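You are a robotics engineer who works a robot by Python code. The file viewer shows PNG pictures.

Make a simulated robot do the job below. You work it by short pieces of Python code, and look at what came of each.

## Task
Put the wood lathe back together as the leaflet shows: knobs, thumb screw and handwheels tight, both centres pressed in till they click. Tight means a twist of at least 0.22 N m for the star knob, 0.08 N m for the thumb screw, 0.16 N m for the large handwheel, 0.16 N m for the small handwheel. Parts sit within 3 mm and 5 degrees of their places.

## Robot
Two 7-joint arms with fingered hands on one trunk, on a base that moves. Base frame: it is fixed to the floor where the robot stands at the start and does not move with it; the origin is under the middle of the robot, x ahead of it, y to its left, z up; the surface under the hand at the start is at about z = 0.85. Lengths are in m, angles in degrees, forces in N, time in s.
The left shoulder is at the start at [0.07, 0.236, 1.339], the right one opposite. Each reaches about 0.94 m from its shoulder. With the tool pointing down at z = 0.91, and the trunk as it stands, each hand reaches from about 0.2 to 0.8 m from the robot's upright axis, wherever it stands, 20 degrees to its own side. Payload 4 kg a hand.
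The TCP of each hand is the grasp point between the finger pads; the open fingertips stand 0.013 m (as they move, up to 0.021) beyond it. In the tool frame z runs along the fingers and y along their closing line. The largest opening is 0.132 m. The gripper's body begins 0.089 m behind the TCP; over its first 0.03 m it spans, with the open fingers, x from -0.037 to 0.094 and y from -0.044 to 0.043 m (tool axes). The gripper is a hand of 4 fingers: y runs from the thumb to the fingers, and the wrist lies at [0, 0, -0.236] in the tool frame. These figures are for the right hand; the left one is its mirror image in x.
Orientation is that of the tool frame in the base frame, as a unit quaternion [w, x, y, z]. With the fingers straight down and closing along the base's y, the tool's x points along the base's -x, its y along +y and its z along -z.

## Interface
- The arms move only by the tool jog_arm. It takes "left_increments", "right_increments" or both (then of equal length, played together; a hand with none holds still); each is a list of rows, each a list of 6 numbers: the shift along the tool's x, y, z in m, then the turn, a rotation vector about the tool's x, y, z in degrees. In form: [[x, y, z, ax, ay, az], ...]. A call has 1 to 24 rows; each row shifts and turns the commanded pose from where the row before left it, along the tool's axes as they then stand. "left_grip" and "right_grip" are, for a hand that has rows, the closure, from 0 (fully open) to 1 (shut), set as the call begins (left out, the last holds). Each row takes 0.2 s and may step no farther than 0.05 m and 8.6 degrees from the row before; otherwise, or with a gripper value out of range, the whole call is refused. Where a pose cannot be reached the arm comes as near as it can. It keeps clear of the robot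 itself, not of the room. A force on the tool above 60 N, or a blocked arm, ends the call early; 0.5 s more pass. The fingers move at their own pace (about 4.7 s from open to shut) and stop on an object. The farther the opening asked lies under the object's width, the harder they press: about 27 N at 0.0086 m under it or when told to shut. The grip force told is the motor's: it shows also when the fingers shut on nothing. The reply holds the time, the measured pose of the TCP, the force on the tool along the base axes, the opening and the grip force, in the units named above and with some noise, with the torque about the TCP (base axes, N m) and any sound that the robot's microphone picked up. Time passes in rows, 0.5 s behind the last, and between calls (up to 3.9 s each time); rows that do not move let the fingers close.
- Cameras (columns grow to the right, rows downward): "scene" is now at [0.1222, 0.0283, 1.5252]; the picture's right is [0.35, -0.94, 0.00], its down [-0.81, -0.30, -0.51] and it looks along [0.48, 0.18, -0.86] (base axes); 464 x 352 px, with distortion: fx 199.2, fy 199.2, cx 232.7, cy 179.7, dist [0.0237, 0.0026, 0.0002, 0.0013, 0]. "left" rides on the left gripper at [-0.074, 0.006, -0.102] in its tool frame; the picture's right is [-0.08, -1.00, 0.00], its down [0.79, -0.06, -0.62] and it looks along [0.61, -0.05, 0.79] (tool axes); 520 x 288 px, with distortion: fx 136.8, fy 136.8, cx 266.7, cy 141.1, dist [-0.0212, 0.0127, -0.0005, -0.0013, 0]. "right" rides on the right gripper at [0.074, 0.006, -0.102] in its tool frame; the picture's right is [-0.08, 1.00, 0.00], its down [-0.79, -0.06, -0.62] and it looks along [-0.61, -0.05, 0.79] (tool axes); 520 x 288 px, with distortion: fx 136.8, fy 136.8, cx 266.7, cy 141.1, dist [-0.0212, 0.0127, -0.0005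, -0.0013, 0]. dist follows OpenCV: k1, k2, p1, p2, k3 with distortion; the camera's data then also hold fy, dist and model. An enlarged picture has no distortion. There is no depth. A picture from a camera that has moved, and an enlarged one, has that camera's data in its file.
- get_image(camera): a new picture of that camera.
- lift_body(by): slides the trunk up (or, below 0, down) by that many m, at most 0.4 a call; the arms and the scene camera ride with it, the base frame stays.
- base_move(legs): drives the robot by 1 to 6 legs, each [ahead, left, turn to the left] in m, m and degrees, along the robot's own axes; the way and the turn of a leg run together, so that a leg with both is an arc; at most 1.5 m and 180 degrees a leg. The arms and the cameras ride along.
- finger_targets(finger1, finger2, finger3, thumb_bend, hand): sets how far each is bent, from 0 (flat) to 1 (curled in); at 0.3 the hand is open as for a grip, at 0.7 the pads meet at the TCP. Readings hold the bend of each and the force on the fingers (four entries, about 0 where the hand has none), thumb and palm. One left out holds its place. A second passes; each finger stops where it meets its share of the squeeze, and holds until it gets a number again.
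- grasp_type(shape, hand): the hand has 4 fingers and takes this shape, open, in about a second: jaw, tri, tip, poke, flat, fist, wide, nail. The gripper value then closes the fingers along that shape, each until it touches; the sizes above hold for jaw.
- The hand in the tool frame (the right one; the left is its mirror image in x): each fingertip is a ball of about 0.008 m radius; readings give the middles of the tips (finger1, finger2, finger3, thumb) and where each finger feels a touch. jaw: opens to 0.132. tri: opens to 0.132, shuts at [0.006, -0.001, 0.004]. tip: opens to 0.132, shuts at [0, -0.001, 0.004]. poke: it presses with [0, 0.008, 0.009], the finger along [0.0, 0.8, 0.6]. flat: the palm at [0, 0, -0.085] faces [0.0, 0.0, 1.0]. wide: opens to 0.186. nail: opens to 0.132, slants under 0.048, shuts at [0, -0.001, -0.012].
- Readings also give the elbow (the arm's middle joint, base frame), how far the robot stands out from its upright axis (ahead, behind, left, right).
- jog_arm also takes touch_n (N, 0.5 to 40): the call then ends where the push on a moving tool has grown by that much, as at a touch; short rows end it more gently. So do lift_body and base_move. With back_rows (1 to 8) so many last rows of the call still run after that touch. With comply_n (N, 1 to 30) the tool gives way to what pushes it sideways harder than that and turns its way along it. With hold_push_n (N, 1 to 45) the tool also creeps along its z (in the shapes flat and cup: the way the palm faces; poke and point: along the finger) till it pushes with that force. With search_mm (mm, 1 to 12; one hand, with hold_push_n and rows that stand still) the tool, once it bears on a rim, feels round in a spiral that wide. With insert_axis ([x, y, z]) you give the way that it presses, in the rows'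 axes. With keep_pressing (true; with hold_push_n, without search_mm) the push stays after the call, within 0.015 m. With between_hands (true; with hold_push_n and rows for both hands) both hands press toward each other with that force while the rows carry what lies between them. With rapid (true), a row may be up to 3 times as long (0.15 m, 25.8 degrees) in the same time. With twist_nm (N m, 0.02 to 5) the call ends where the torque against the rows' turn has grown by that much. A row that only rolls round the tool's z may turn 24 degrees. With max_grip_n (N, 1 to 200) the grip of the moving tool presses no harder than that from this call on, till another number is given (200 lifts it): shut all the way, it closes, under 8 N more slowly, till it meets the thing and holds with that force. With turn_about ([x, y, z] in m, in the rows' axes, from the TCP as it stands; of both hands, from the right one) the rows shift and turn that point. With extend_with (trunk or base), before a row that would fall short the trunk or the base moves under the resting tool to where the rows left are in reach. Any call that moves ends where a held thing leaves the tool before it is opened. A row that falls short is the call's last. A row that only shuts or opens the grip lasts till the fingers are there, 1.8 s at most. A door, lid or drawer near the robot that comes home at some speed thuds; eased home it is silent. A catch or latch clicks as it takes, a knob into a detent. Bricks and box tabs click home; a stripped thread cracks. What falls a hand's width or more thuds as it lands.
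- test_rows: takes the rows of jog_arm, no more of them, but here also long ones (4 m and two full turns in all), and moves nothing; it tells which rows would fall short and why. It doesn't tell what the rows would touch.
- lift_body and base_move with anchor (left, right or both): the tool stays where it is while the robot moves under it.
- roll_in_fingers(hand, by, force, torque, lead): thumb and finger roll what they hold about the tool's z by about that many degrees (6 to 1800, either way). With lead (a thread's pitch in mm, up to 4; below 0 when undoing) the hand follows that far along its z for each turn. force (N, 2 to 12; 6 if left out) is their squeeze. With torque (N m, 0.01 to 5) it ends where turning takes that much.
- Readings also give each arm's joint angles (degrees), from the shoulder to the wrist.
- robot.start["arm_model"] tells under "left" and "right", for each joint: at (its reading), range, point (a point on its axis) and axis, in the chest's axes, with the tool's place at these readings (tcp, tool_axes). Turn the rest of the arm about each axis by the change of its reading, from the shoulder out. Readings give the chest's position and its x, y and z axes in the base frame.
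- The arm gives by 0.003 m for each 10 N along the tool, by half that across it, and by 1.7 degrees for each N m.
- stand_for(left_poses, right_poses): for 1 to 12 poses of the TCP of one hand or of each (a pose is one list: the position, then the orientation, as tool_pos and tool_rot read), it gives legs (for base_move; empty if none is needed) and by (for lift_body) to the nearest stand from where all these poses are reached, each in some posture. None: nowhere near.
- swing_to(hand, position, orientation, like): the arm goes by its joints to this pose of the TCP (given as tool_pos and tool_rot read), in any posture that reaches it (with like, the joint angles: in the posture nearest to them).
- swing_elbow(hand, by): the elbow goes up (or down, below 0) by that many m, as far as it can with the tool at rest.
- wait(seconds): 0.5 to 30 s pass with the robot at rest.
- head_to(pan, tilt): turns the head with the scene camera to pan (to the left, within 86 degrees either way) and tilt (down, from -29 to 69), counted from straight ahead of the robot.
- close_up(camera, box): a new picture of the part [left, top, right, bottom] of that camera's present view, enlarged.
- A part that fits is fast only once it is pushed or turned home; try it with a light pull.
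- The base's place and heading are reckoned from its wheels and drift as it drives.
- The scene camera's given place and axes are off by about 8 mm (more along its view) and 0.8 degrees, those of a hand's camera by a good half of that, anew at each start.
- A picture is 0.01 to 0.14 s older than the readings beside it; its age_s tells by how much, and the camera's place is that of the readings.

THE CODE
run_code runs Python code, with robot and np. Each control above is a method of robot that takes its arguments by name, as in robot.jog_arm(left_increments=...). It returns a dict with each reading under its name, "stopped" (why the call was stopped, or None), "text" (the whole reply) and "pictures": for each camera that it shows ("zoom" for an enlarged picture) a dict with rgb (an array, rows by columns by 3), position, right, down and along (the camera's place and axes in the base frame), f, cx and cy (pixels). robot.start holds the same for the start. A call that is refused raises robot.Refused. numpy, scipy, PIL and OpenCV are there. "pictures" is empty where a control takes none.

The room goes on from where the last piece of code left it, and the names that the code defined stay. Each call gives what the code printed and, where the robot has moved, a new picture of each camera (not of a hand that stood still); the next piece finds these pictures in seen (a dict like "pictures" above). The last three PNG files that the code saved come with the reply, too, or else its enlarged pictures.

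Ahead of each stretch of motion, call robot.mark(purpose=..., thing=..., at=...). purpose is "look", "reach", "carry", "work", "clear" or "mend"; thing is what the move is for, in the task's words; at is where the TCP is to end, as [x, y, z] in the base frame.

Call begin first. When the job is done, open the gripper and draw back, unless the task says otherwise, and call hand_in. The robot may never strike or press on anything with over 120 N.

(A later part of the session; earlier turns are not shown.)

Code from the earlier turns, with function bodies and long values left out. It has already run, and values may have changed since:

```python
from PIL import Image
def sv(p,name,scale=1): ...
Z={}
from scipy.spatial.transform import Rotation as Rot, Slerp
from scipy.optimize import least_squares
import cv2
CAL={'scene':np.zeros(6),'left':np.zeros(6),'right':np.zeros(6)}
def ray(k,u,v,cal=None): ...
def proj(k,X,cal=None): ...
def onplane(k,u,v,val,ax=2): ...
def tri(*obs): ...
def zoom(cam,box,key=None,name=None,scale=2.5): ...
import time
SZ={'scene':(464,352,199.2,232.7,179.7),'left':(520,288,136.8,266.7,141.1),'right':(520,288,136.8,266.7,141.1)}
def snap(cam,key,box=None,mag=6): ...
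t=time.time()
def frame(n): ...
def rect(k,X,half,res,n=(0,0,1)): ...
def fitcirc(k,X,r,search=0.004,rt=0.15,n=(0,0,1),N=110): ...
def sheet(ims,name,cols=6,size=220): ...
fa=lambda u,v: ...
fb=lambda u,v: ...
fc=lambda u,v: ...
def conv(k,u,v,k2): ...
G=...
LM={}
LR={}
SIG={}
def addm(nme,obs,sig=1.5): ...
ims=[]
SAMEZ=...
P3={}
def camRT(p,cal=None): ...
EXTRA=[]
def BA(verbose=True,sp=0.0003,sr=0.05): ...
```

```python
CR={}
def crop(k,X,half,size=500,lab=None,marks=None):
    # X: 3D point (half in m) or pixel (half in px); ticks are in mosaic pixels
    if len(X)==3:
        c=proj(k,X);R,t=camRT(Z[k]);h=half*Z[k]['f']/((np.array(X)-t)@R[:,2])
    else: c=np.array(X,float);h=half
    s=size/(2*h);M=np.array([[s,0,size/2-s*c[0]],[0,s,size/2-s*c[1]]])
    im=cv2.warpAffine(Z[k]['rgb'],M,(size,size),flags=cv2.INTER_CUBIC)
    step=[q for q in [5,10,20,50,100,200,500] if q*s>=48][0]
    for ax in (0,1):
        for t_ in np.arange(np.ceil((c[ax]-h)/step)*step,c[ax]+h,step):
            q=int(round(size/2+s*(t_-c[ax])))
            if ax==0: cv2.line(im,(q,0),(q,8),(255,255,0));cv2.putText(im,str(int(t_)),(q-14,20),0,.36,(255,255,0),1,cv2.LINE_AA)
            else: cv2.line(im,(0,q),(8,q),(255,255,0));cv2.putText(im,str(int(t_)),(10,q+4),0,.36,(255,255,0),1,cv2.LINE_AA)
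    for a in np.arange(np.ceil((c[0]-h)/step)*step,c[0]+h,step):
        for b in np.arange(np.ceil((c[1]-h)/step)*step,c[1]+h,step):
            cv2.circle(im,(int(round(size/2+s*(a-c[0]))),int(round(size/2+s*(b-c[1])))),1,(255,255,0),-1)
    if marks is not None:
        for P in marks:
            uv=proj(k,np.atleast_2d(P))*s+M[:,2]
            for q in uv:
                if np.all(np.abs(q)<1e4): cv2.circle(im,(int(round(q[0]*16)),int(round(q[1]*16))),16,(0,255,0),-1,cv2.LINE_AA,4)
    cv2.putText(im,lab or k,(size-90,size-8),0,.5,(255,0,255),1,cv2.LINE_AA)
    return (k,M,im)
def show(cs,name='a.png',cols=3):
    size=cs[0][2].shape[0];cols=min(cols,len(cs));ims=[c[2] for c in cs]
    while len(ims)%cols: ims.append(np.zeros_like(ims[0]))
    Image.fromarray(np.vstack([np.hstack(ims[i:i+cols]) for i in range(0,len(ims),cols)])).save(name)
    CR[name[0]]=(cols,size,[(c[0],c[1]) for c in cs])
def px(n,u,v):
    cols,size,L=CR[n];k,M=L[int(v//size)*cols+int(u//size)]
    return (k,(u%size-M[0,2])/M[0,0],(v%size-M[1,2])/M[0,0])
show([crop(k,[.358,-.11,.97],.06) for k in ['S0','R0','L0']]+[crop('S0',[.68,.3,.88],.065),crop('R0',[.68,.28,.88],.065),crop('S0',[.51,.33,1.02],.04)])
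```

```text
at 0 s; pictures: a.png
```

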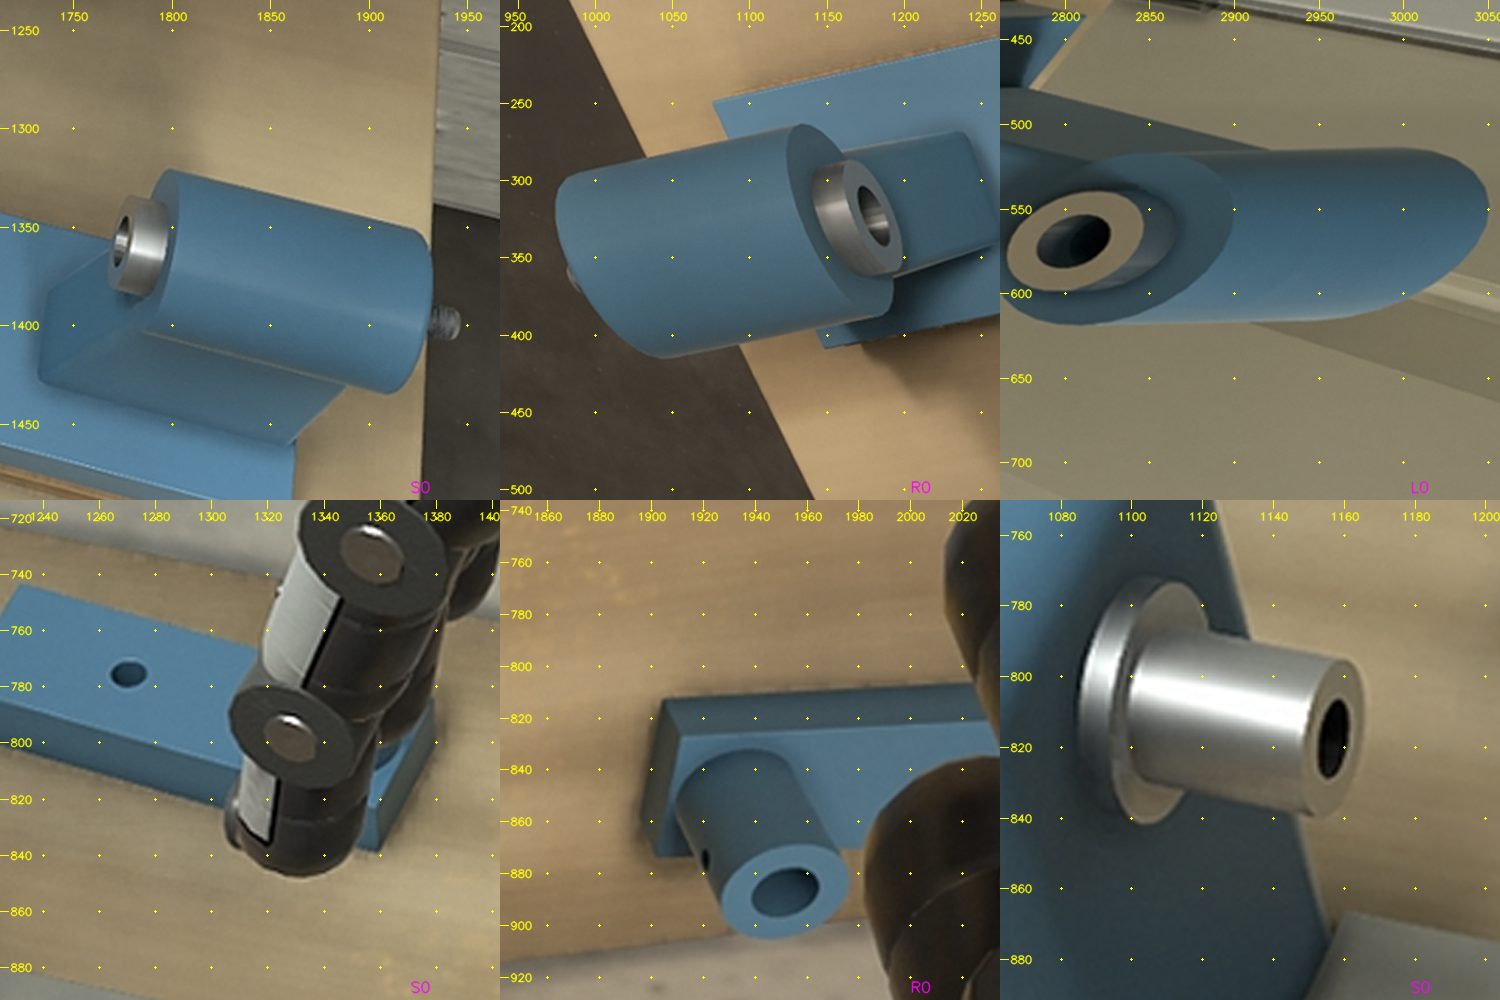

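```python
X,e=tri(px('a',122,240),px('a',873,215),px('a',1073,241));print('quill',X,e)
d=P3['tsB']-P3['tsC'];tsyaw=np.degrees(np.arctan2(-d[0],d[1]));print('ts yaw',tsyaw,np.linalg.norm(d),np.linalg.norm(P3['tsA']-P3['tsB']))
def Rz(a): return Rot.from_euler('z',a,degrees=True).as_matrix()
def Rx(a): return Rot.from_euler('x',a,degrees=True).as_matrix()
def Ry(a): return Rot.from_euler('y',a,degrees=True).as_matrix()
Rt=Rz(tsyaw); print('quill in ts',(X-P3['tshole'])@Rt)
def onpl(o,P,n):
    t,d=ray(*o);return t+d*((np.array(P)-t)@n)/(d@n)
for nme,o in {'screw end':px('a',455,325),'screw root':px('a',415,317)}.items(): print(nme,(onpl(o,X,np.array([0,0,1]))-P3['tshole'])@Rt)
for o in [px('a',170,169),px('a',415,231),px('a',388,394),px('a',803,124),px('a',568,175),px('a',667,358)]: print((onpl(o,X,np.array([0,0,1]))-P3['tshole'])@Rt)
for n in ['tsA','tsB','tsC']: print(n,(P3[n]-P3['tshole'])@Rt)
YAW=5.4;RL=Rz(YAW);O=P3['stud1'].copy();O[2]=P3['bedFR'][2]
toL=lambda X:(np.array(X)-O)@RL
frL=lambda X:O+np.array(X)@RL.T
print('spindle',toL(onpl(px('a',1333,738),O,RL[:,0])), toL(onpl(px('a',1150,700),O,RL[:,0])))
for n in P3: print(n,toL(P3[n]))
zt=0.841
print('banjo bottom corners',onplane(*px('a',377,851),zt),onplane(*px('a',662,700),zt),onplane(*px('a',641,818),zt),onplane('s4',555,341,zt))
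for z in (0.859,0.861,0.863): print(z,onplane(*px('a',681,736),z),onplane(*px('a',658,857),z),onplane('s4',549,301,z),onplane('s4',610,207,z),onplane('s4',704,287,z))
for z in (0.90,0.91,0.92): print(z,onplane(*px('a',785,891),z),onplane(*px('a',721,903),z),onplane(*px('a',850,882),z))
```

```text
quill [ 0.3542 -0.0828  0.9585] [0.2531 0.1999 0.1197]
ts yaw 5.462660617186713 0.13290654758285317 0.0634115047896758
quill in ts [-0.     -0.0433  0.0831]
screw end [-0.     -0.1229  0.0831]
screw root [-0.0006 -0.1135  0.0831]
[ 0.0216 -0.053   0.0831]
[ 0.0212 -0.1126  0.0831]
[-0.021  -0.1081  0.0831]
[-0.0199 -0.0508  0.0831]
[-0.0202 -0.1117  0.0831]
[ 0.02   -0.1111  0.0831]
tsA [ 0.0319  0.0221 -0.0001]
tsB [-0.0315  0.0207  0.    ]
tsC [-0.0315 -0.1122 -0.    ]
spindle [-0.      0.0969  0.0981] [0.     0.1282 0.0982]
stud1 [0.     0.     0.0313]
stud2 [-0.001  -0.175   0.0333]
yhub [ 0.1345 -0.0751 -0.0539]
tshole [-0.1977 -0.2429 -0.049 ]
w1 [-0.1524  0.2008 -0.0576]
w2 [-0.1524  0.1505 -0.0576]
thumb [-0.1522 -0.1166 -0.0293]
scrA [-0.0525  0.1909 -0.0513]
scrB [-0.0523 -0.2528 -0.0512]
scrC [-0.1526  0.1757 -0.0705]
scrD [-0.1523  0.0348 -0.0432]
pulley [-0.0092  0.3832 -0.0439]
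disc [-0.0061  0.6087 -0.0541]
mnut [-0.1931  0.5783  0.1027]
scrE [-0.1477  0.5282 -0.0569]
crack [-0.2307  0.0241 -0.0439]
live [-0.1523 -0.066  -0.0225]
bedFR [-0.0467 -0.2917  0.    ]
bedBR [ 0.0426 -0.2926  0.    ]
bedFL [-0.047   0.1287  0.    ]
tabFR [-0.2936 -0.4    -0.0834]
tabBR [ 0.2635 -0.4002 -0.0834]
tsA [-0.1658 -0.2208 -0.0491]
tsB [-0.2292 -0.2223 -0.049 ]
tsC [-0.2291 -0.3552 -0.049 ]
pin1 [-0.1597 -0.0659  0.3167]
pin2 [-0.1598 -0.0752  0.346 ]
pin3 [-0.1502 -0.207   0.3144]
banjo bottom corners [0.6917 0.2704 0.841 ] [0.6912 0.2702 0.841 ] [0.7334 0.2706 0.841 ] [0.6915 0.394  0.841 ]
0.859 [0.6903 0.2701 0.859 ] [0.7331 0.2703 0.859 ] [0.6909 0.393  0.859 ] [0.7339 0.3923 0.859 ] [0.7127 0.3511 0.859 ]
0.861 [0.6888 0.2692 0.861 ] [0.7314 0.2695 0.861 ] [0.6891 0.3919 0.861 ] [0.732  0.3912 0.861 ] [0.7109 0.3501 0.861 ]
0.863 [0.6873 0.2684 0.863 ] [0.7296 0.2686 0.863 ] [0.6874 0.3908 0.863 ] [0.7302 0.3901 0.863 ] [0.7091 0.3491 0.863 ]
0.9 [0.7118 0.2882 0.9   ] [0.7148 0.2723 0.9   ] [0.7098 0.3045 0.9   ]
0.91 [0.7028 0.2833 0.91  ] [0.7057 0.2677 0.91  ] [0.7009 0.2992 0.91  ]
0.92 [0.6938 0.2784 0.92  ] [0.6967 0.2632 0.92  ] [0.692  0.2939 0.92  ]
at 0 s; pictures: none, as the robot has not moved
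```

```python
AM=robot.start['arm_model'];ST=dict(robot.start)
def q2R(q): return Rot.from_quat([q[1],q[2],q[3],q[0]]).as_matrix()
def R2q(R): q=Rot.from_matrix(R).as_quat(); return [float(q[3]),float(q[0]),float(q[1]),float(q[2])]
def rod(a,t):
    K=np.array([[0,-a[2],a[1]],[a[2],0,-a[0]],[-a[1],a[0],0]]);return np.eye(3)+np.sin(t)*K+(1-np.cos(t))*K@K
for h in AM:
    for k in ['at','range','point','axis','tcp','tool_axes']: AM[h][k]=np.array(AM[h][k],float)
    AM[h]['axis']/=np.linalg.norm(AM[h]['axis'],axis=1,keepdims=True)
def chest(): return np.array(ST['chest position']),np.array(ST['chest axes']).T
def FK(h,q,ch=None):
    m=AM[h];t,R=ch or chest();pts=[]
    for i in range(7):
        pts.append(R@m['point'][i]+t);Ri=rod(m['axis'][i],np.radians(q[i]-m['at'][i]))
        t=t+R@(m['point'][i]-Ri@m['point'][i]);R=R@Ri
    return R@m['tcp']+t,R@m['tool_axes'].T,np.array(pts)
def IK(h,p,R,q0=None,ch=None,w=1e-4):
    m=AM[h];q0=np.array(ST[h+'_joint angles'] if q0 is None else q0,float);lo,hi=m['range'].T;q0=np.clip(q0,lo+1.01,hi-1.01)
    def f(q):
        pp,RR,_=FK(h,q,ch);return np.r_[(pp-p)*10,Rot.from_matrix(RR@R.T).as_rotvec()*2,(q-q0)*w]
    s=least_squares(f,q0,bounds=(lo+1,hi-1),max_nfev=60);return s.x,np.linalg.norm(s.fun[:6])/10
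def IKall(h,p,R,ch=None,n=14):
    rg=np.random.default_rng(0);lo,hi=AM[h]['range'].T;out=[]
    for i in range(n):
        q,e=IK(h,p,R,lo+(hi-lo)*rg.uniform(.1,.9,7),ch)
        if e<.002: out.append((q.round(0),FK(h,q,ch)[2][3].round(2),np.minimum(q-lo,hi-q).min().round(0)))
    return sorted(out,key=lambda o:-o[2])
def meas(h): return np.array(ST[h+'_tool_pos']),q2R(ST[h+'_tool_rot'])
CMD={h:meas(h) for h in ['left','right']}
RD=np.diag([-1.,1,-1])
def down(xyaw): return Rz(xyaw-180)@RD      # tool z down, tool x toward this heading
def torows(start,poses):
    p,R=start;rows=[]
    for p2,R2 in poses:
        rows.append([float(v) for v in np.r_[R.T@(p2-p),np.degrees(Rot.from_matrix(R.T@R2).as_rotvec())]]);p,R=p2,R2
    return rows
def path(start,wps,v=0.04,w=8.0,blend=0.04,ease=True,n=None):
    # smooth path through waypoints (rounded corners), eased at both ends
    P=[np.array(start[0],float)]+[np.array(a[0],float) for a in wps];Rs=[start[1]]+[a[1] for a in wps]
    c=[max(np.linalg.norm(P[i+1]-P[i])/v,np.degrees(Rot.from_matrix(Rs[i].T@Rs[i+1]).magnitude())/w,1e-6) for i in range(len(P)-1)]
    T=np.r_[0,np.cumsum(c)];sl=Slerp(T,Rot.from_matrix(np.array(Rs)));P=np.array(P)
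    lin=lambda t:np.array([np.interp(t,T,P[:,j]) for j in range(3)])
    def pos(t):
        for i in range(1,len(P)-1):
            a=min(.5,blend/max(np.linalg.norm(P[i]-P[i-1]),1e-6))*c[i-1];b=min(.5,blend/max(np.linalg.norm(P[i+1]-P[i]),1e-6))*c[i]
            if T[i]-a<t<T[i]+b:
                s=(t-T[i]+a)/(a+b);return (1-s)**2*lin(T[i]-a)+2*s*(1-s)*P[i]+s*s*lin(T[i]+b)
        return lin(t)
    N=n or int(np.ceil(T[-1]+(1.2 if ease and T[-1]>1.5 else 0)))
    wt=np.ones(N)
    if ease and N>=3: wt[0]=.5;wt[-1]=.3
    ts=np.minimum(np.cumsum(wt)/wt.sum()*T[-1],T[-1])
    return [(pos(t),sl(t).as_matrix()) for t in ts]
def test(h,wps,**k):
    rows=torows(CMD[h],[(np.array(a,float),b) for a,b in wps]);print(robot.test_rows(**{h+'_increments':rows})['text'])
for h in AM: print(FK(h,ST[h+'_joint angles'])[0],meas(h)[0])
pg=P3['tshole']+Rt@np.array([0,-0.078,0.083])
for yaw in (95.4,-84.6):
    print(yaw)
    for o in IKall('right',pg,down(yaw))[:5]: print(o)
    print('place')
    for o in IKall('right',frL([0,-.253,.101]),down(yaw))[:5]: print(o)
test('right',[(pg+[0,0,.1],down(95.4)),(pg,down(95.4)),(pg+[0,0,.13],down(95.4)),(frL([0,-.253,.15]),down(95.4)),(frL([0,-.253,.101]),down(95.4))])
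```

```text
[0.3624 0.4228 1.2   ] [0.3663 0.4238 1.1986]
[0.4003 0.0702 1.2224] [0.4056 0.0725 1.2218]
95.4
(array([ 122.,   11., -143.,  132.,  -36.,   -1., -171.]), array([ 0.37, -0.28,  1.5 ]), np.float64(1.0))
place
(array([ 109.,    8., -120.,   88.,  -64.,   20.,  164.]), array([ 0.4 , -0.26,  1.44]), np.float64(8.0))
(array([ 96.,  12., -99.,  83., -83.,   7., 155.]), array([ 0.41, -0.28,  1.37]), np.float64(1.0))
(array([ 96.,  12., -99.,  83., -83.,   7., 155.]), array([ 0.41, -0.28,  1.37]), np.float64(1.0))
-84.6
(array([  86.,   32., -100.,  129.,  -83.,  -10.,    1.]), array([ 0.38, -0.39,  1.31]), np.float64(1.0))
(array([  86.,   32., -100.,  129.,  -83.,  -10.,    1.]), array([ 0.38, -0.39,  1.31]), np.float64(1.0))
(array([  86.,   32., -100.,  129.,  -83.,  -10.,    1.]), array([ 0.38, -0.39,  1.31]), np.float64(1.0))
(array([  86.,   32., -100.,  129.,  -83.,  -10.,    1.]), array([ 0.38, -0.39,  1.31]), np.float64(1.0))
place
(array([ 106.,   10., -115.,   87.,  -69.,   17.,  -19.]), array([ 0.41, -0.27,  1.42]), np.float64(15.0))
(array([ 96.,  12., -99.,  83., -83.,   7., -25.]), array([ 0.41, -0.28,  1.37]), np.float64(1.0))
(array([ 96.,  12., -99.,  83., -83.,   7., -25.]), array([ 0.41, -0.28,  1.37]), np.float64(1.0))
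(array([ 96.,  12., -99.,  83., -83.,   7., -25.]), array([ 0.41, -0.28,  1.37]), np.float64(1.0))
(array([ 96.,  12., -99.,  83., -83.,   7., -25.]), array([ 0.41, -0.28,  1.37]), np.float64(1.0))
right hand would fall short: row 1, 2, 3, 4 (row 1: joint 5, 7 at its end (1 is at the shoulder); short by 0.051 m and 17.0 degrees; another posture of the arm reaches the last pose; with extend_with the robot looks for a place from which the rows are in reach)
right fingertips at the last pose, as now bent (base frame): [[0.617, -0.003, 1.021], [0.619, -0.026, 1.021], [0.621, -0.049, 1.021], [0.471, -0.04, 1.022]]
at 0 s; pictures: scene
```

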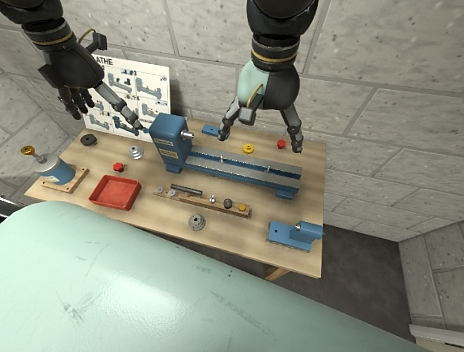

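```python
def FKb(h,Q,ch):
    m=AM[h];N=len(Q);t=np.tile(ch[0],(N,1));R=np.tile(ch[1],(N,1,1));pts=[];axs=[]
    for i in range(7):
        a=m['axis'][i];K=np.array([[0,-a[2],a[1]],[a[2],0,-a[0]],[-a[1],a[0],0]]);th=np.radians(Q[:,i]-m['at'][i])
        Ri=np.eye(3)+np.sin(th)[:,None,None]*K+(1-np.cos(th))[:,None,None]*(K@K)
        p=R@m['point'][i]+t;pts.append(p);axs.append(R@a);R=R@Ri;t=p-R@m['point'][i]
    return R@m['tcp']+t,R@m['tool_axes'].T,np.stack(pts,1),np.stack(axs,1)
def IKb(h,p,R,ch=None,N=40,Q=None,it=60,cen=.03):
    ch=ch or chest();lo,hi=AM[h]['range'].T
    if Q is None: Q=lo+(hi-lo)*np.random.default_rng(0).uniform(.1,.9,(N,7))
    Q=np.array(Q,float)
    for k in range(it):
        P,RR,pts,axs=FKb(h,Q,ch)
        e=np.concatenate([p-P,.3*Rot.from_matrix(R@RR.transpose(0,2,1)).as_rotvec()],1)
        J=np.concatenate([np.cross(axs,P[:,None]-pts),.3*axs],2).transpose(0,2,1)
        Ji=J.transpose(0,2,1)@np.linalg.inv(J@J.transpose(0,2,1)+1e-4*np.eye(6))
        g=(np.exp(-(Q-lo)/12)-np.exp(-(hi-Q)/12))*10*cen*(k<it-6)
        dq=(Ji@e[...,None])[...,0]+g-(Ji@J@g[...,None])[...,0]
        dq/=np.maximum(1,np.abs(dq).max(1,keepdims=True)/.4)
        Q=np.clip(Q+np.degrees(dq),lo,hi)
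    err=np.linalg.norm(e,axis=1);mg=np.minimum(Q-lo,hi-Q).min(1);mg[err>.002]=-err[err>.002]*1000
    i=np.argsort(-mg);return Q[i],mg[i],pts[i]
def stand(dx=0,dy=0,dz=0,yaw=0): return np.array([0.0027+dx,0.0027+dy,1.339+dz]),Rz(yaw)
def ori(z,x):
    z=np.array(z,float);z/=np.linalg.norm(z);x=np.array(x,float);x=x-z*(x@z);x/=np.linalg.norm(x);return RL@np.array([x,np.cross(z,x),z]).T
DN=[0,0,-1]
tasks={'R ts pick':('right',pg,ori(DN,[0,1,0])),'R ts up':('right',pg+[0,0,.08],ori(DN,[0,1,0])),'R ts place':('right',frL([0,-.253,.15]),ori(DN,[0,1,0])),
'R ts pick2':('right',pg+[0,0,.08],ori(DN,[0,-1,0])),
'L bj pick':('left',[.712,.33,.855],down(-90)),'L bj place':('left',frL([-.02,0,.07]),down(185)),
'L wash':('left',frL([-.152,.15,-.02]),down(185)),'R wash':('right',frL([-.152,.15,-.02]),down(185)),
'L knob':('left',[.384,.609,.9],down(185)),'R knob':('right',[.72,.03,.87],down(185)),
'R thumb pick':('right',frL([-.152,-.1166,.02]),down(185)),
'R thumb x up':('right',frL([-.11,0,.04]),ori([1,0,0],[0,0,1])),'L thumb':('left',frL([-.11,0,.04]),ori([1,0,0],[0,0,-1])),
'R small':('right',frL([0,-.33,.1]),ori([0,1,0],[0,0,1])),'L large':('left',frL([0,.28,.1]),ori([0,-1,0],[0,0,-1]))}
stands=[(0,0,0),(0,0,.1),(-.1,0,0),(-.1,0,.1),(-.1,.15,.05),(0,.15,.1),(-.2,.15,0),(-.2,.15,-.15),(0,.4,0)]
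print(stands)
for n,(h,p,R) in tasks.items(): print(n.ljust(14),[int(IKb(h,np.array(p),R,stand(*s))[1][0]) for s in stands])
```

```text
[(0, 0, 0), (0, 0, 0.1), (-0.1, 0, 0), (-0.1, 0, 0.1), (-0.1, 0.15, 0.05), (0, 0.15, 0.1), (-0.2, 0.15, 0), (-0.2, 0.15, -0.15), (0, 0.4, 0)]
R ts pick      [-9, 3, 5, 13, 19, 20, 18, 13, 30]
R ts up        [1, -14, 2, 6, 15, 11, 15, 11, 26]
R ts place     [9, 12, 15, 16, 17, 18, 12, 4, 11]
R ts pick2     [8, 15, 22, 22, 16, 11, 16, 11, 26]
L bj pick      [22, -29, -77, -111, -91, -27, -162, -132, -46]
L bj place     [19, 22, 19, 22, 21, 23, 10, -14, -18]
L wash         [16, 28, 19, 29, 23, 24, 22, 18, 20]
R wash         [-252, -242, -306, -323, -40, 3, -118, -121, 23]
L knob         [24, 24, 24, 26, 21, 20, 23, 20, 20]
R knob         [-34, -72, -122, -153, -99, -31, -172, -146, 21]
R thumb pick   [15, 15, 14, 13, 23, 23, 21, 21, 14]
R thumb x up   [2, -62, 1, -93, 22, 20, 23, 21, 22]
L thumb        [23, 33, 31, 37, 26, 25, 27, 24, -50]
R small        [44, 36, 27, -32, -44, 10, -88, -56, -94]
L large        [-14, -56, -59, -98, -6, 19, -49, -9, 48]
at 0 s; pictures: none, as the robot has not moved
```

```python
Image.fromarray(Z['L0']['rgb'][600:1600,900:2400]).save('a.png')
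tk={'R ts pick':('right',pg,[ori(DN,[0,1,0])]),'R ts up':('right',pg+[0.03,0.02,.11],[ori(DN,[0,1,0])]),'R ts place':('right',frL([0,-.253,.15]),[ori(DN,[0,1,0])]),
'L bj pick':('left',[.712,.33,.855],[down(-90)]),'L bj place':('left',frL([-.02,0,.07]),[down(185)]),
'L wash':('left',frL([-.152,.2,-.06]),[down(-90)]),'R wash':('right',frL([-.152,.15,-.06]),[down(185)]),
'L knob':('left',[.384,.609,.88],[down(-90)]),'R knob':('right',[.72,.03,.87],[down(185)]),'L st2':('left',frL([0,-.175,.03]),[down(-90)]),'R st2':('right',frL([0,-.175,.05]),[down(95)]),'L st1':('left',frL([0,0,.03]),[down(-90)])}
print(list(tk))
for dy in (.1,.2,.25,.3):
    for dz in (-.08,0,.06):
        s=(-dy*.095,dy,dz,5.4)
        print(np.round(s,2),[max(int(IKb(h,np.array(p),R,stand(*s),N=16)[1][0]) for R in Rs) for n,(h,p,Rs) in tk.items()])
print(robot.stand_for(right_poses=[list(map(float,pg))+R2q(ori(DN,[0,1,0])),[.72,.03,.87]+R2q(down(120))],left_poses=[[.712,.33,.855]+R2q(down(-90))])['text'])
```

```text
['R ts pick', 'R ts up', 'R ts place', 'L bj pick', 'L bj place', 'L wash', 'R wash', 'L knob', 'R knob', 'L st2', 'R st2', 'L st1']
[-0.01  0.1  -0.08  5.4 ] [0, 0, 14, 19, 23, 16, -12, 21, 14, 10, 8, 22]
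[-0.01  0.1   0.    5.4 ] [4, 0, 14, -25, 23, 20, -10, 20, 15, 9, 10, 22]
[-0.01  0.1   0.06  5.4 ] [10, 2, 16, -49, 23, 24, -13, 26, -10, 7, 14, 23]
[-0.02  0.2  -0.08  5.4 ] [5, 10, 11, -4, 23, 17, 11, 14, 16, -107, 15, 21]
[-0.02  0.2   0.    5.4 ] [10, 9, 13, -28, 22, 22, 11, 19, 26, -116, 17, 21]
[-0.02  0.2   0.06  5.4 ] [16, 11, 15, -53, 22, 23, 12, 27, -3, -164, 19, 20]
[-0.02  0.25 -0.08  5.4 ] [10, 13, 8, -23, 15, 20, 18, 15, 16, -194, 15, 14]
[-0.02  0.25  0.    5.4 ] [14, 13, 12, -46, 14, 22, 18, 20, 25, -197, 17, 13]
[-0.02  0.25  0.06  5.4 ] [15, 15, 14, -64, 14, 23, 18, 24, -6, -224, 19, 12]
[-0.03  0.3  -0.08  5.4 ] [15, 18, 8, -38, 6, 24, 24, 17, 18, -247, 13, 5]
[-0.03  0.3   0.    5.4 ] [20, 18, 10, -61, 6, 23, 22, 21, 27, -260, 16, 4]
[-0.03  0.3   0.06  5.4 ] [24, 20, 13, -83, 5, 23, 22, 24, -11, -273, 19, 2]
legs: [[0.225, 0.225, 0.0]]
by: 0.1
at 0 s; pictures: scene, a.png
```

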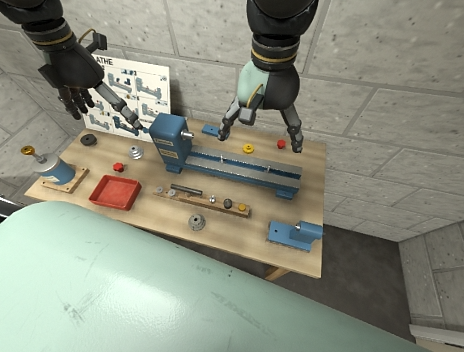

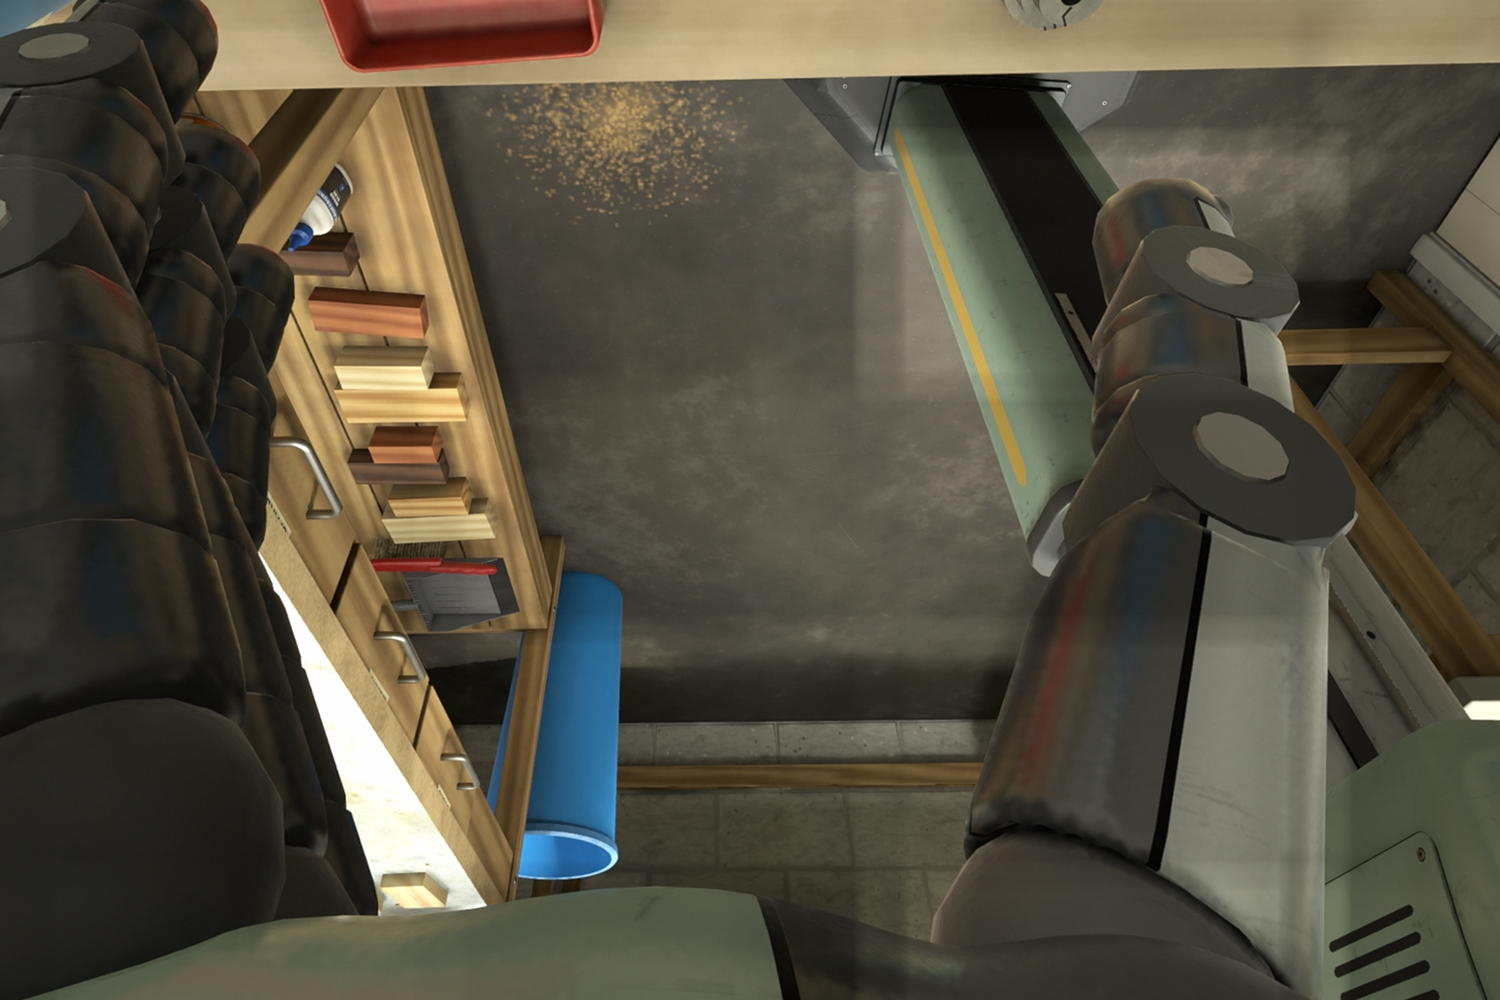

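```python
tk.pop('L st2');tk['L bj pick']=('left',[.72,.33,.853],[down(-90)])
print(list(tk))
for yaw in (-8,0):
  for dx in (0,.03):
    for dy in (.14,.2):
      for dz in (-.04,0):
        s=(dx,dy,dz,yaw)
        print(np.round(s,2),[max(int(IKb(h,np.array(p),R,stand(*s),N=16)[1][0]) for R in Rs) for n,(h,p,Rs) in tk.items()])
print(onplane('L0',900+1040,600+560,0.0),onplane('L0',900+860,600+165,0.15),onplane('L0',900+440,600+120,0.2))
# wall position from brick joints seen by two cameras
show([crop(k,X,.13) for X in ([.80,.2,.82],[.80,0,.82]) for k in ['S0','R0']],cols=2)
```

```text
['R ts pick', 'R ts up', 'R ts place', 'L bj pick', 'L bj place', 'L wash', 'R wash', 'L knob', 'R knob', 'R st2', 'L st1']
[ 0.    0.14 -0.04 -8.  ] [12, 10, 18, 20, 21, 10, -52, 27, -20, 17, 21]
[ 0.    0.14  0.   -8.  ] [14, 10, 18, 30, 21, 15, -49, 32, -28, 17, 21]
[ 0.    0.2  -0.04 -8.  ] [14, 13, 17, 22, 23, 9, 1, 21, -6, 18, 22]
[ 0.   0.2  0.  -8. ] [15, 14, 18, 28, 23, 14, 5, 24, -18, 19, 22]
[ 0.03  0.14 -0.04 -8.  ] [7, 6, 18, 20, 21, 5, -26, 23, 8, 12, 21]
[ 0.03  0.14  0.   -8.  ] [10, 6, 18, 23, 21, 11, -20, 27, 6, 14, 21]
[ 0.03  0.2  -0.04 -8.  ] [8, 10, 17, 20, 23, 4, 0, 16, 13, 16, 23]
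[ 0.03  0.2   0.   -8.  ] [12, 10, 18, 21, 23, 10, 6, 22, 13, 18, 23]
[ 0.    0.14 -0.04  0.  ] [6, 7, 16, 24, 23, 14, 2, 23, 13, 12, 22]
[0.   0.14 0.   0.  ] [9, 7, 16, 18, 23, 19, 2, 20, 14, 14, 22]
[ 0.    0.2  -0.04  0.  ] [8, 9, 14, 18, 24, 14, 5, 16, 18, 17, 23]
[0.  0.2 0.  0. ] [11, 9, 15, 13, 23, 19, 5, 18, 21, 18, 23]
[ 0.03  0.14 -0.04  0.  ] [0, 2, 15, 19, 23, 10, 1, 26, 15, 8, 23]
[0.03 0.14 0.   0.  ] [4, 3, 15, 25, 23, 15, 3, 19, 15, 10, 23]
[ 0.03  0.2  -0.04  0.  ] [3, 4, 14, 20, 25, 9, 4, 20, 19, 13, 24]
[0.03 0.2  0.   0.  ] [6, 4, 15, 21, 24, 15, 4, 18, 24, 14, 23]
[-1.6613 -0.7068  0.    ] [-0.2738  0.1112  0.15  ] [-0.2078  0.7771  0.2   ]
at 0 s; pictures: a.png
```

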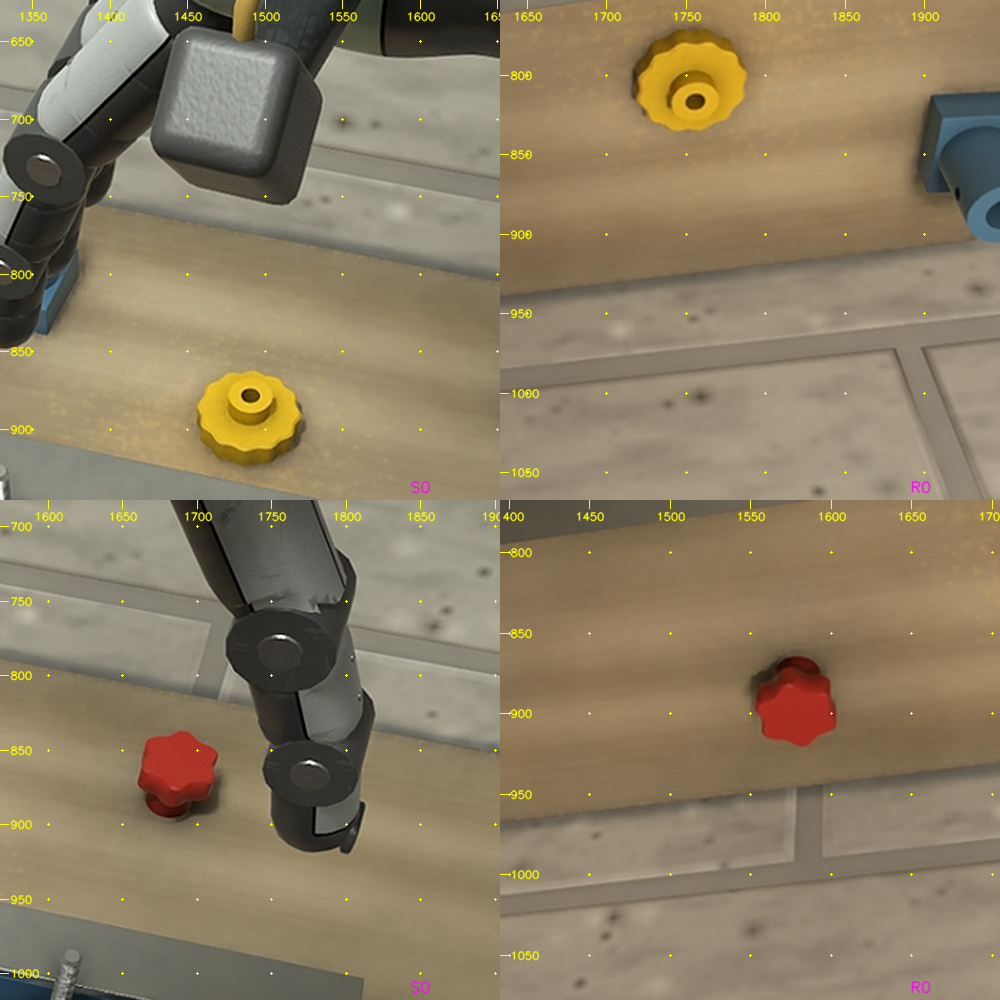

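```python
for a,b in [((344,122),(700,396)),((399,212),(620,329)),((211,623),(793,864))]:
    X,e=tri(px('a',*a),px('a',*b));print(toL(X),e)
LOG=[]
def upd(r,hands=('left','right'),quiet=False):
    for k,v in r.items():
        if k!='pictures': ST[k]=v
    LOG.append({k:v for k,v in r.items() if k!='pictures'})
    if quiet: return r
    known=set(robot.start.keys())
    print('t',r.get('time_s'),'stopped:',r['stopped'],{k:v for k,v in r.items() if k not in known})
    ex=[l for l in r['text'].split('\n') if l.split(':')[0] not in r]
    if ex: print('  ',ex)
    for h in hands:
        p,R=meas(h);print(' ',h,'pos',p,'L',toL(p),'err mm',((p-CMD[h][0])*1000).round(1),'deg',np.degrees(Rot.from_matrix(R@CMD[h][1].T).as_rotvec()).round(1),'F',ST[h+'_wrist_force'],'M',ST[h+'_moment'],'w',ST[h+'_width'],'g',ST[h+'_grip_force'],ST[h+'_finger forces'],'q',np.round(ST[h+'_joint angles']).astype(int))
    return r
def mark(purpose,thing,at): robot.mark(purpose=purpose,thing=thing,at=[float(v) for v in at])
mark('reach','tailstock',pg)
r=upd(robot.base_move(legs=[[0,0.2,0]]));print(r['text'])
```

```text
[ 0.2704 -0.0864 -0.0086] [0.0981 0.0981]
[ 0.2807 -0.1187 -0.0669] [0.1741 0.1741]
[ 0.1624 -0.2013  0.061 ] [0.6225 0.6225]
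t 2.2 stopped: None {}
  left pos [0.3666 0.6283 1.1962] L [-0.1184  0.4206  0.2718] err mm [  0.3 204.5  -2.4] deg [-0.2  0.1 -0. ] F [0.4, 0.5, -0.6] M [-0.02, 0.01, 0.02] w 0.1318 g 0.2 [0.0, 0.1, 0.0, 0.1, 0.0, 0.1] q [   5  130    2  126  -69   35 -138]
  right pos [0.4048 0.275  1.2204] L [-0.1136  0.0653  0.296 ] err mm [ -0.8 202.5  -1.4] deg [-0.3  0.1 -0.1] F [-0.2, -0.2, -0.8] M [0.02, 0.0, -0.03] w 0.1321 g 0.1 [0.1, 0.1, 0.1, 0.0, 0.1, 0.0] q [ 134    2 -102  102  -69   40  103]
time_s: 2.2
left_tool_pos: [0.3666, 0.6283, 1.1962]
left_tool_rot: [-0.001, 0.0, 1.0, -0.003]
left_wrist_force: [0.4, 0.5, -0.6]
left_moment: [-0.02, 0.01, 0.02]
left_width: 0.1318
left_grip_force: 0.2
left_shape: jaw
left_bend: [0.3, 0.3, 0.3, 0.3]
left_finger forces: [0.0, 0.1, 0.0, 0.1, 0.0, 0.1]
left_fingertips: [[-0.0234, 0.0735, 0.0052], [-0.0004, 0.0744, 0.0047], [0.0234, 0.074, 0.005], [-0.0002, -0.0764, 0.0041]]
left_joint angles: [5.0, 129.5, 1.7, 126.4, -69.4, 35.1, -138.1]
left_elbow: [0.0825, 0.7044, 1.5637]
right_tool_pos: [0.4048, 0.275, 1.2204]
right_tool_rot: [-0.001, 0.0, 1.0, -0.003]
right_wrist_force: [-0.2, -0.2, -0.8]
right_moment: [0.02, 0.0, -0.03]
right_width: 0.1321
right_grip_force: 0.1
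right_shape: jaw
right_bend: [0.3, 0.3, 0.3, 0.3]
right_finger forces: [0.1, 0.1, 0.1, 0.0, 0.1, 0.0]
right_fingertips: [[0.0232, 0.0745, 0.0053], [-0.0006, 0.0744, 0.0045], [-0.0223, 0.0736, 0.0056], [0.0008, -0.0745, 0.004]]
right_joint angles: [133.5, 1.8, -101.8, 102.3, -69.4, 40.2, 103.3]
right_elbow: [0.3249, -0.0148, 1.5761]
trunk travel left (down, up): [-0.819, 0.121]
robot x, y, heading: [0.0042, 0.2024, 0.0]
stands out: [0.466, 0.288, 0.593, 0.294]
chest position: [0.0042, 0.2055, 1.3384]
chest axes: [[1.0, -0.0014, -0.0026], [0.0013, 1.0, -0.0036], [0.0026, 0.0036, 1.0]]
head pan, tilt: [20.5, 59.1]
at 2 s; pictures: scene, right, left
```

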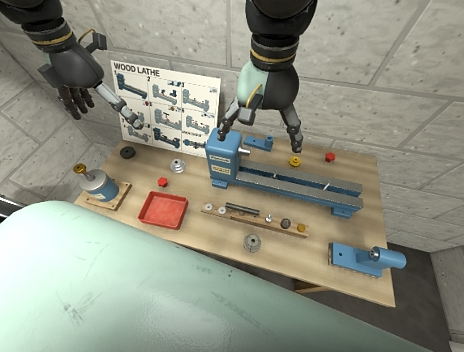

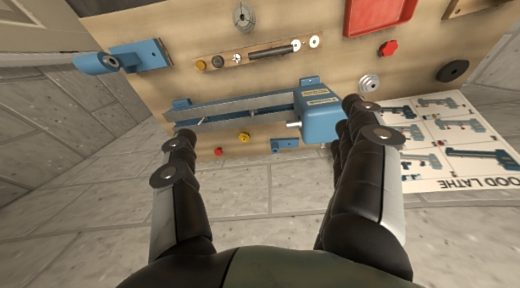

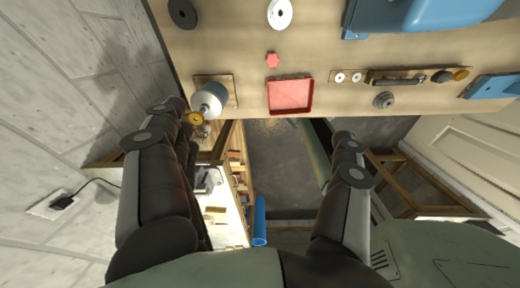

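```python
for k in Z: Z[k]['ep']=0
EP=1
_snap=snap
def snap(cam,key,box=None,mag=6):
    q=_snap(cam,key,box,mag);q['ep']=EP
    if cam!='scene': q['tool']=meas(cam);q['tips']=np.array(ST[cam+'_fingertips'])
    return q
snap('scene','S1',[65,55,415,310]);snap('right','R1',[65,0,520,200]);snap('left','L1',[150,0,520,135])
Image.fromarray(Z['S1']['rgb'][0:650,250:1000]).resize((1500,1300),Image.LANCZOS).save('a.png')
Image.fromarray(Z['S1']['rgb'][420:720,700:1300]).resize((1500,750),Image.LANCZOS).save('b.png')
Image.fromarray(Z['R1']['rgb'][420:960,1150:1750]).resize((1200,1080),Image.LANCZOS).save('c.png')
```

```text
at 2 s; pictures: a.png, b.png, c.png
```

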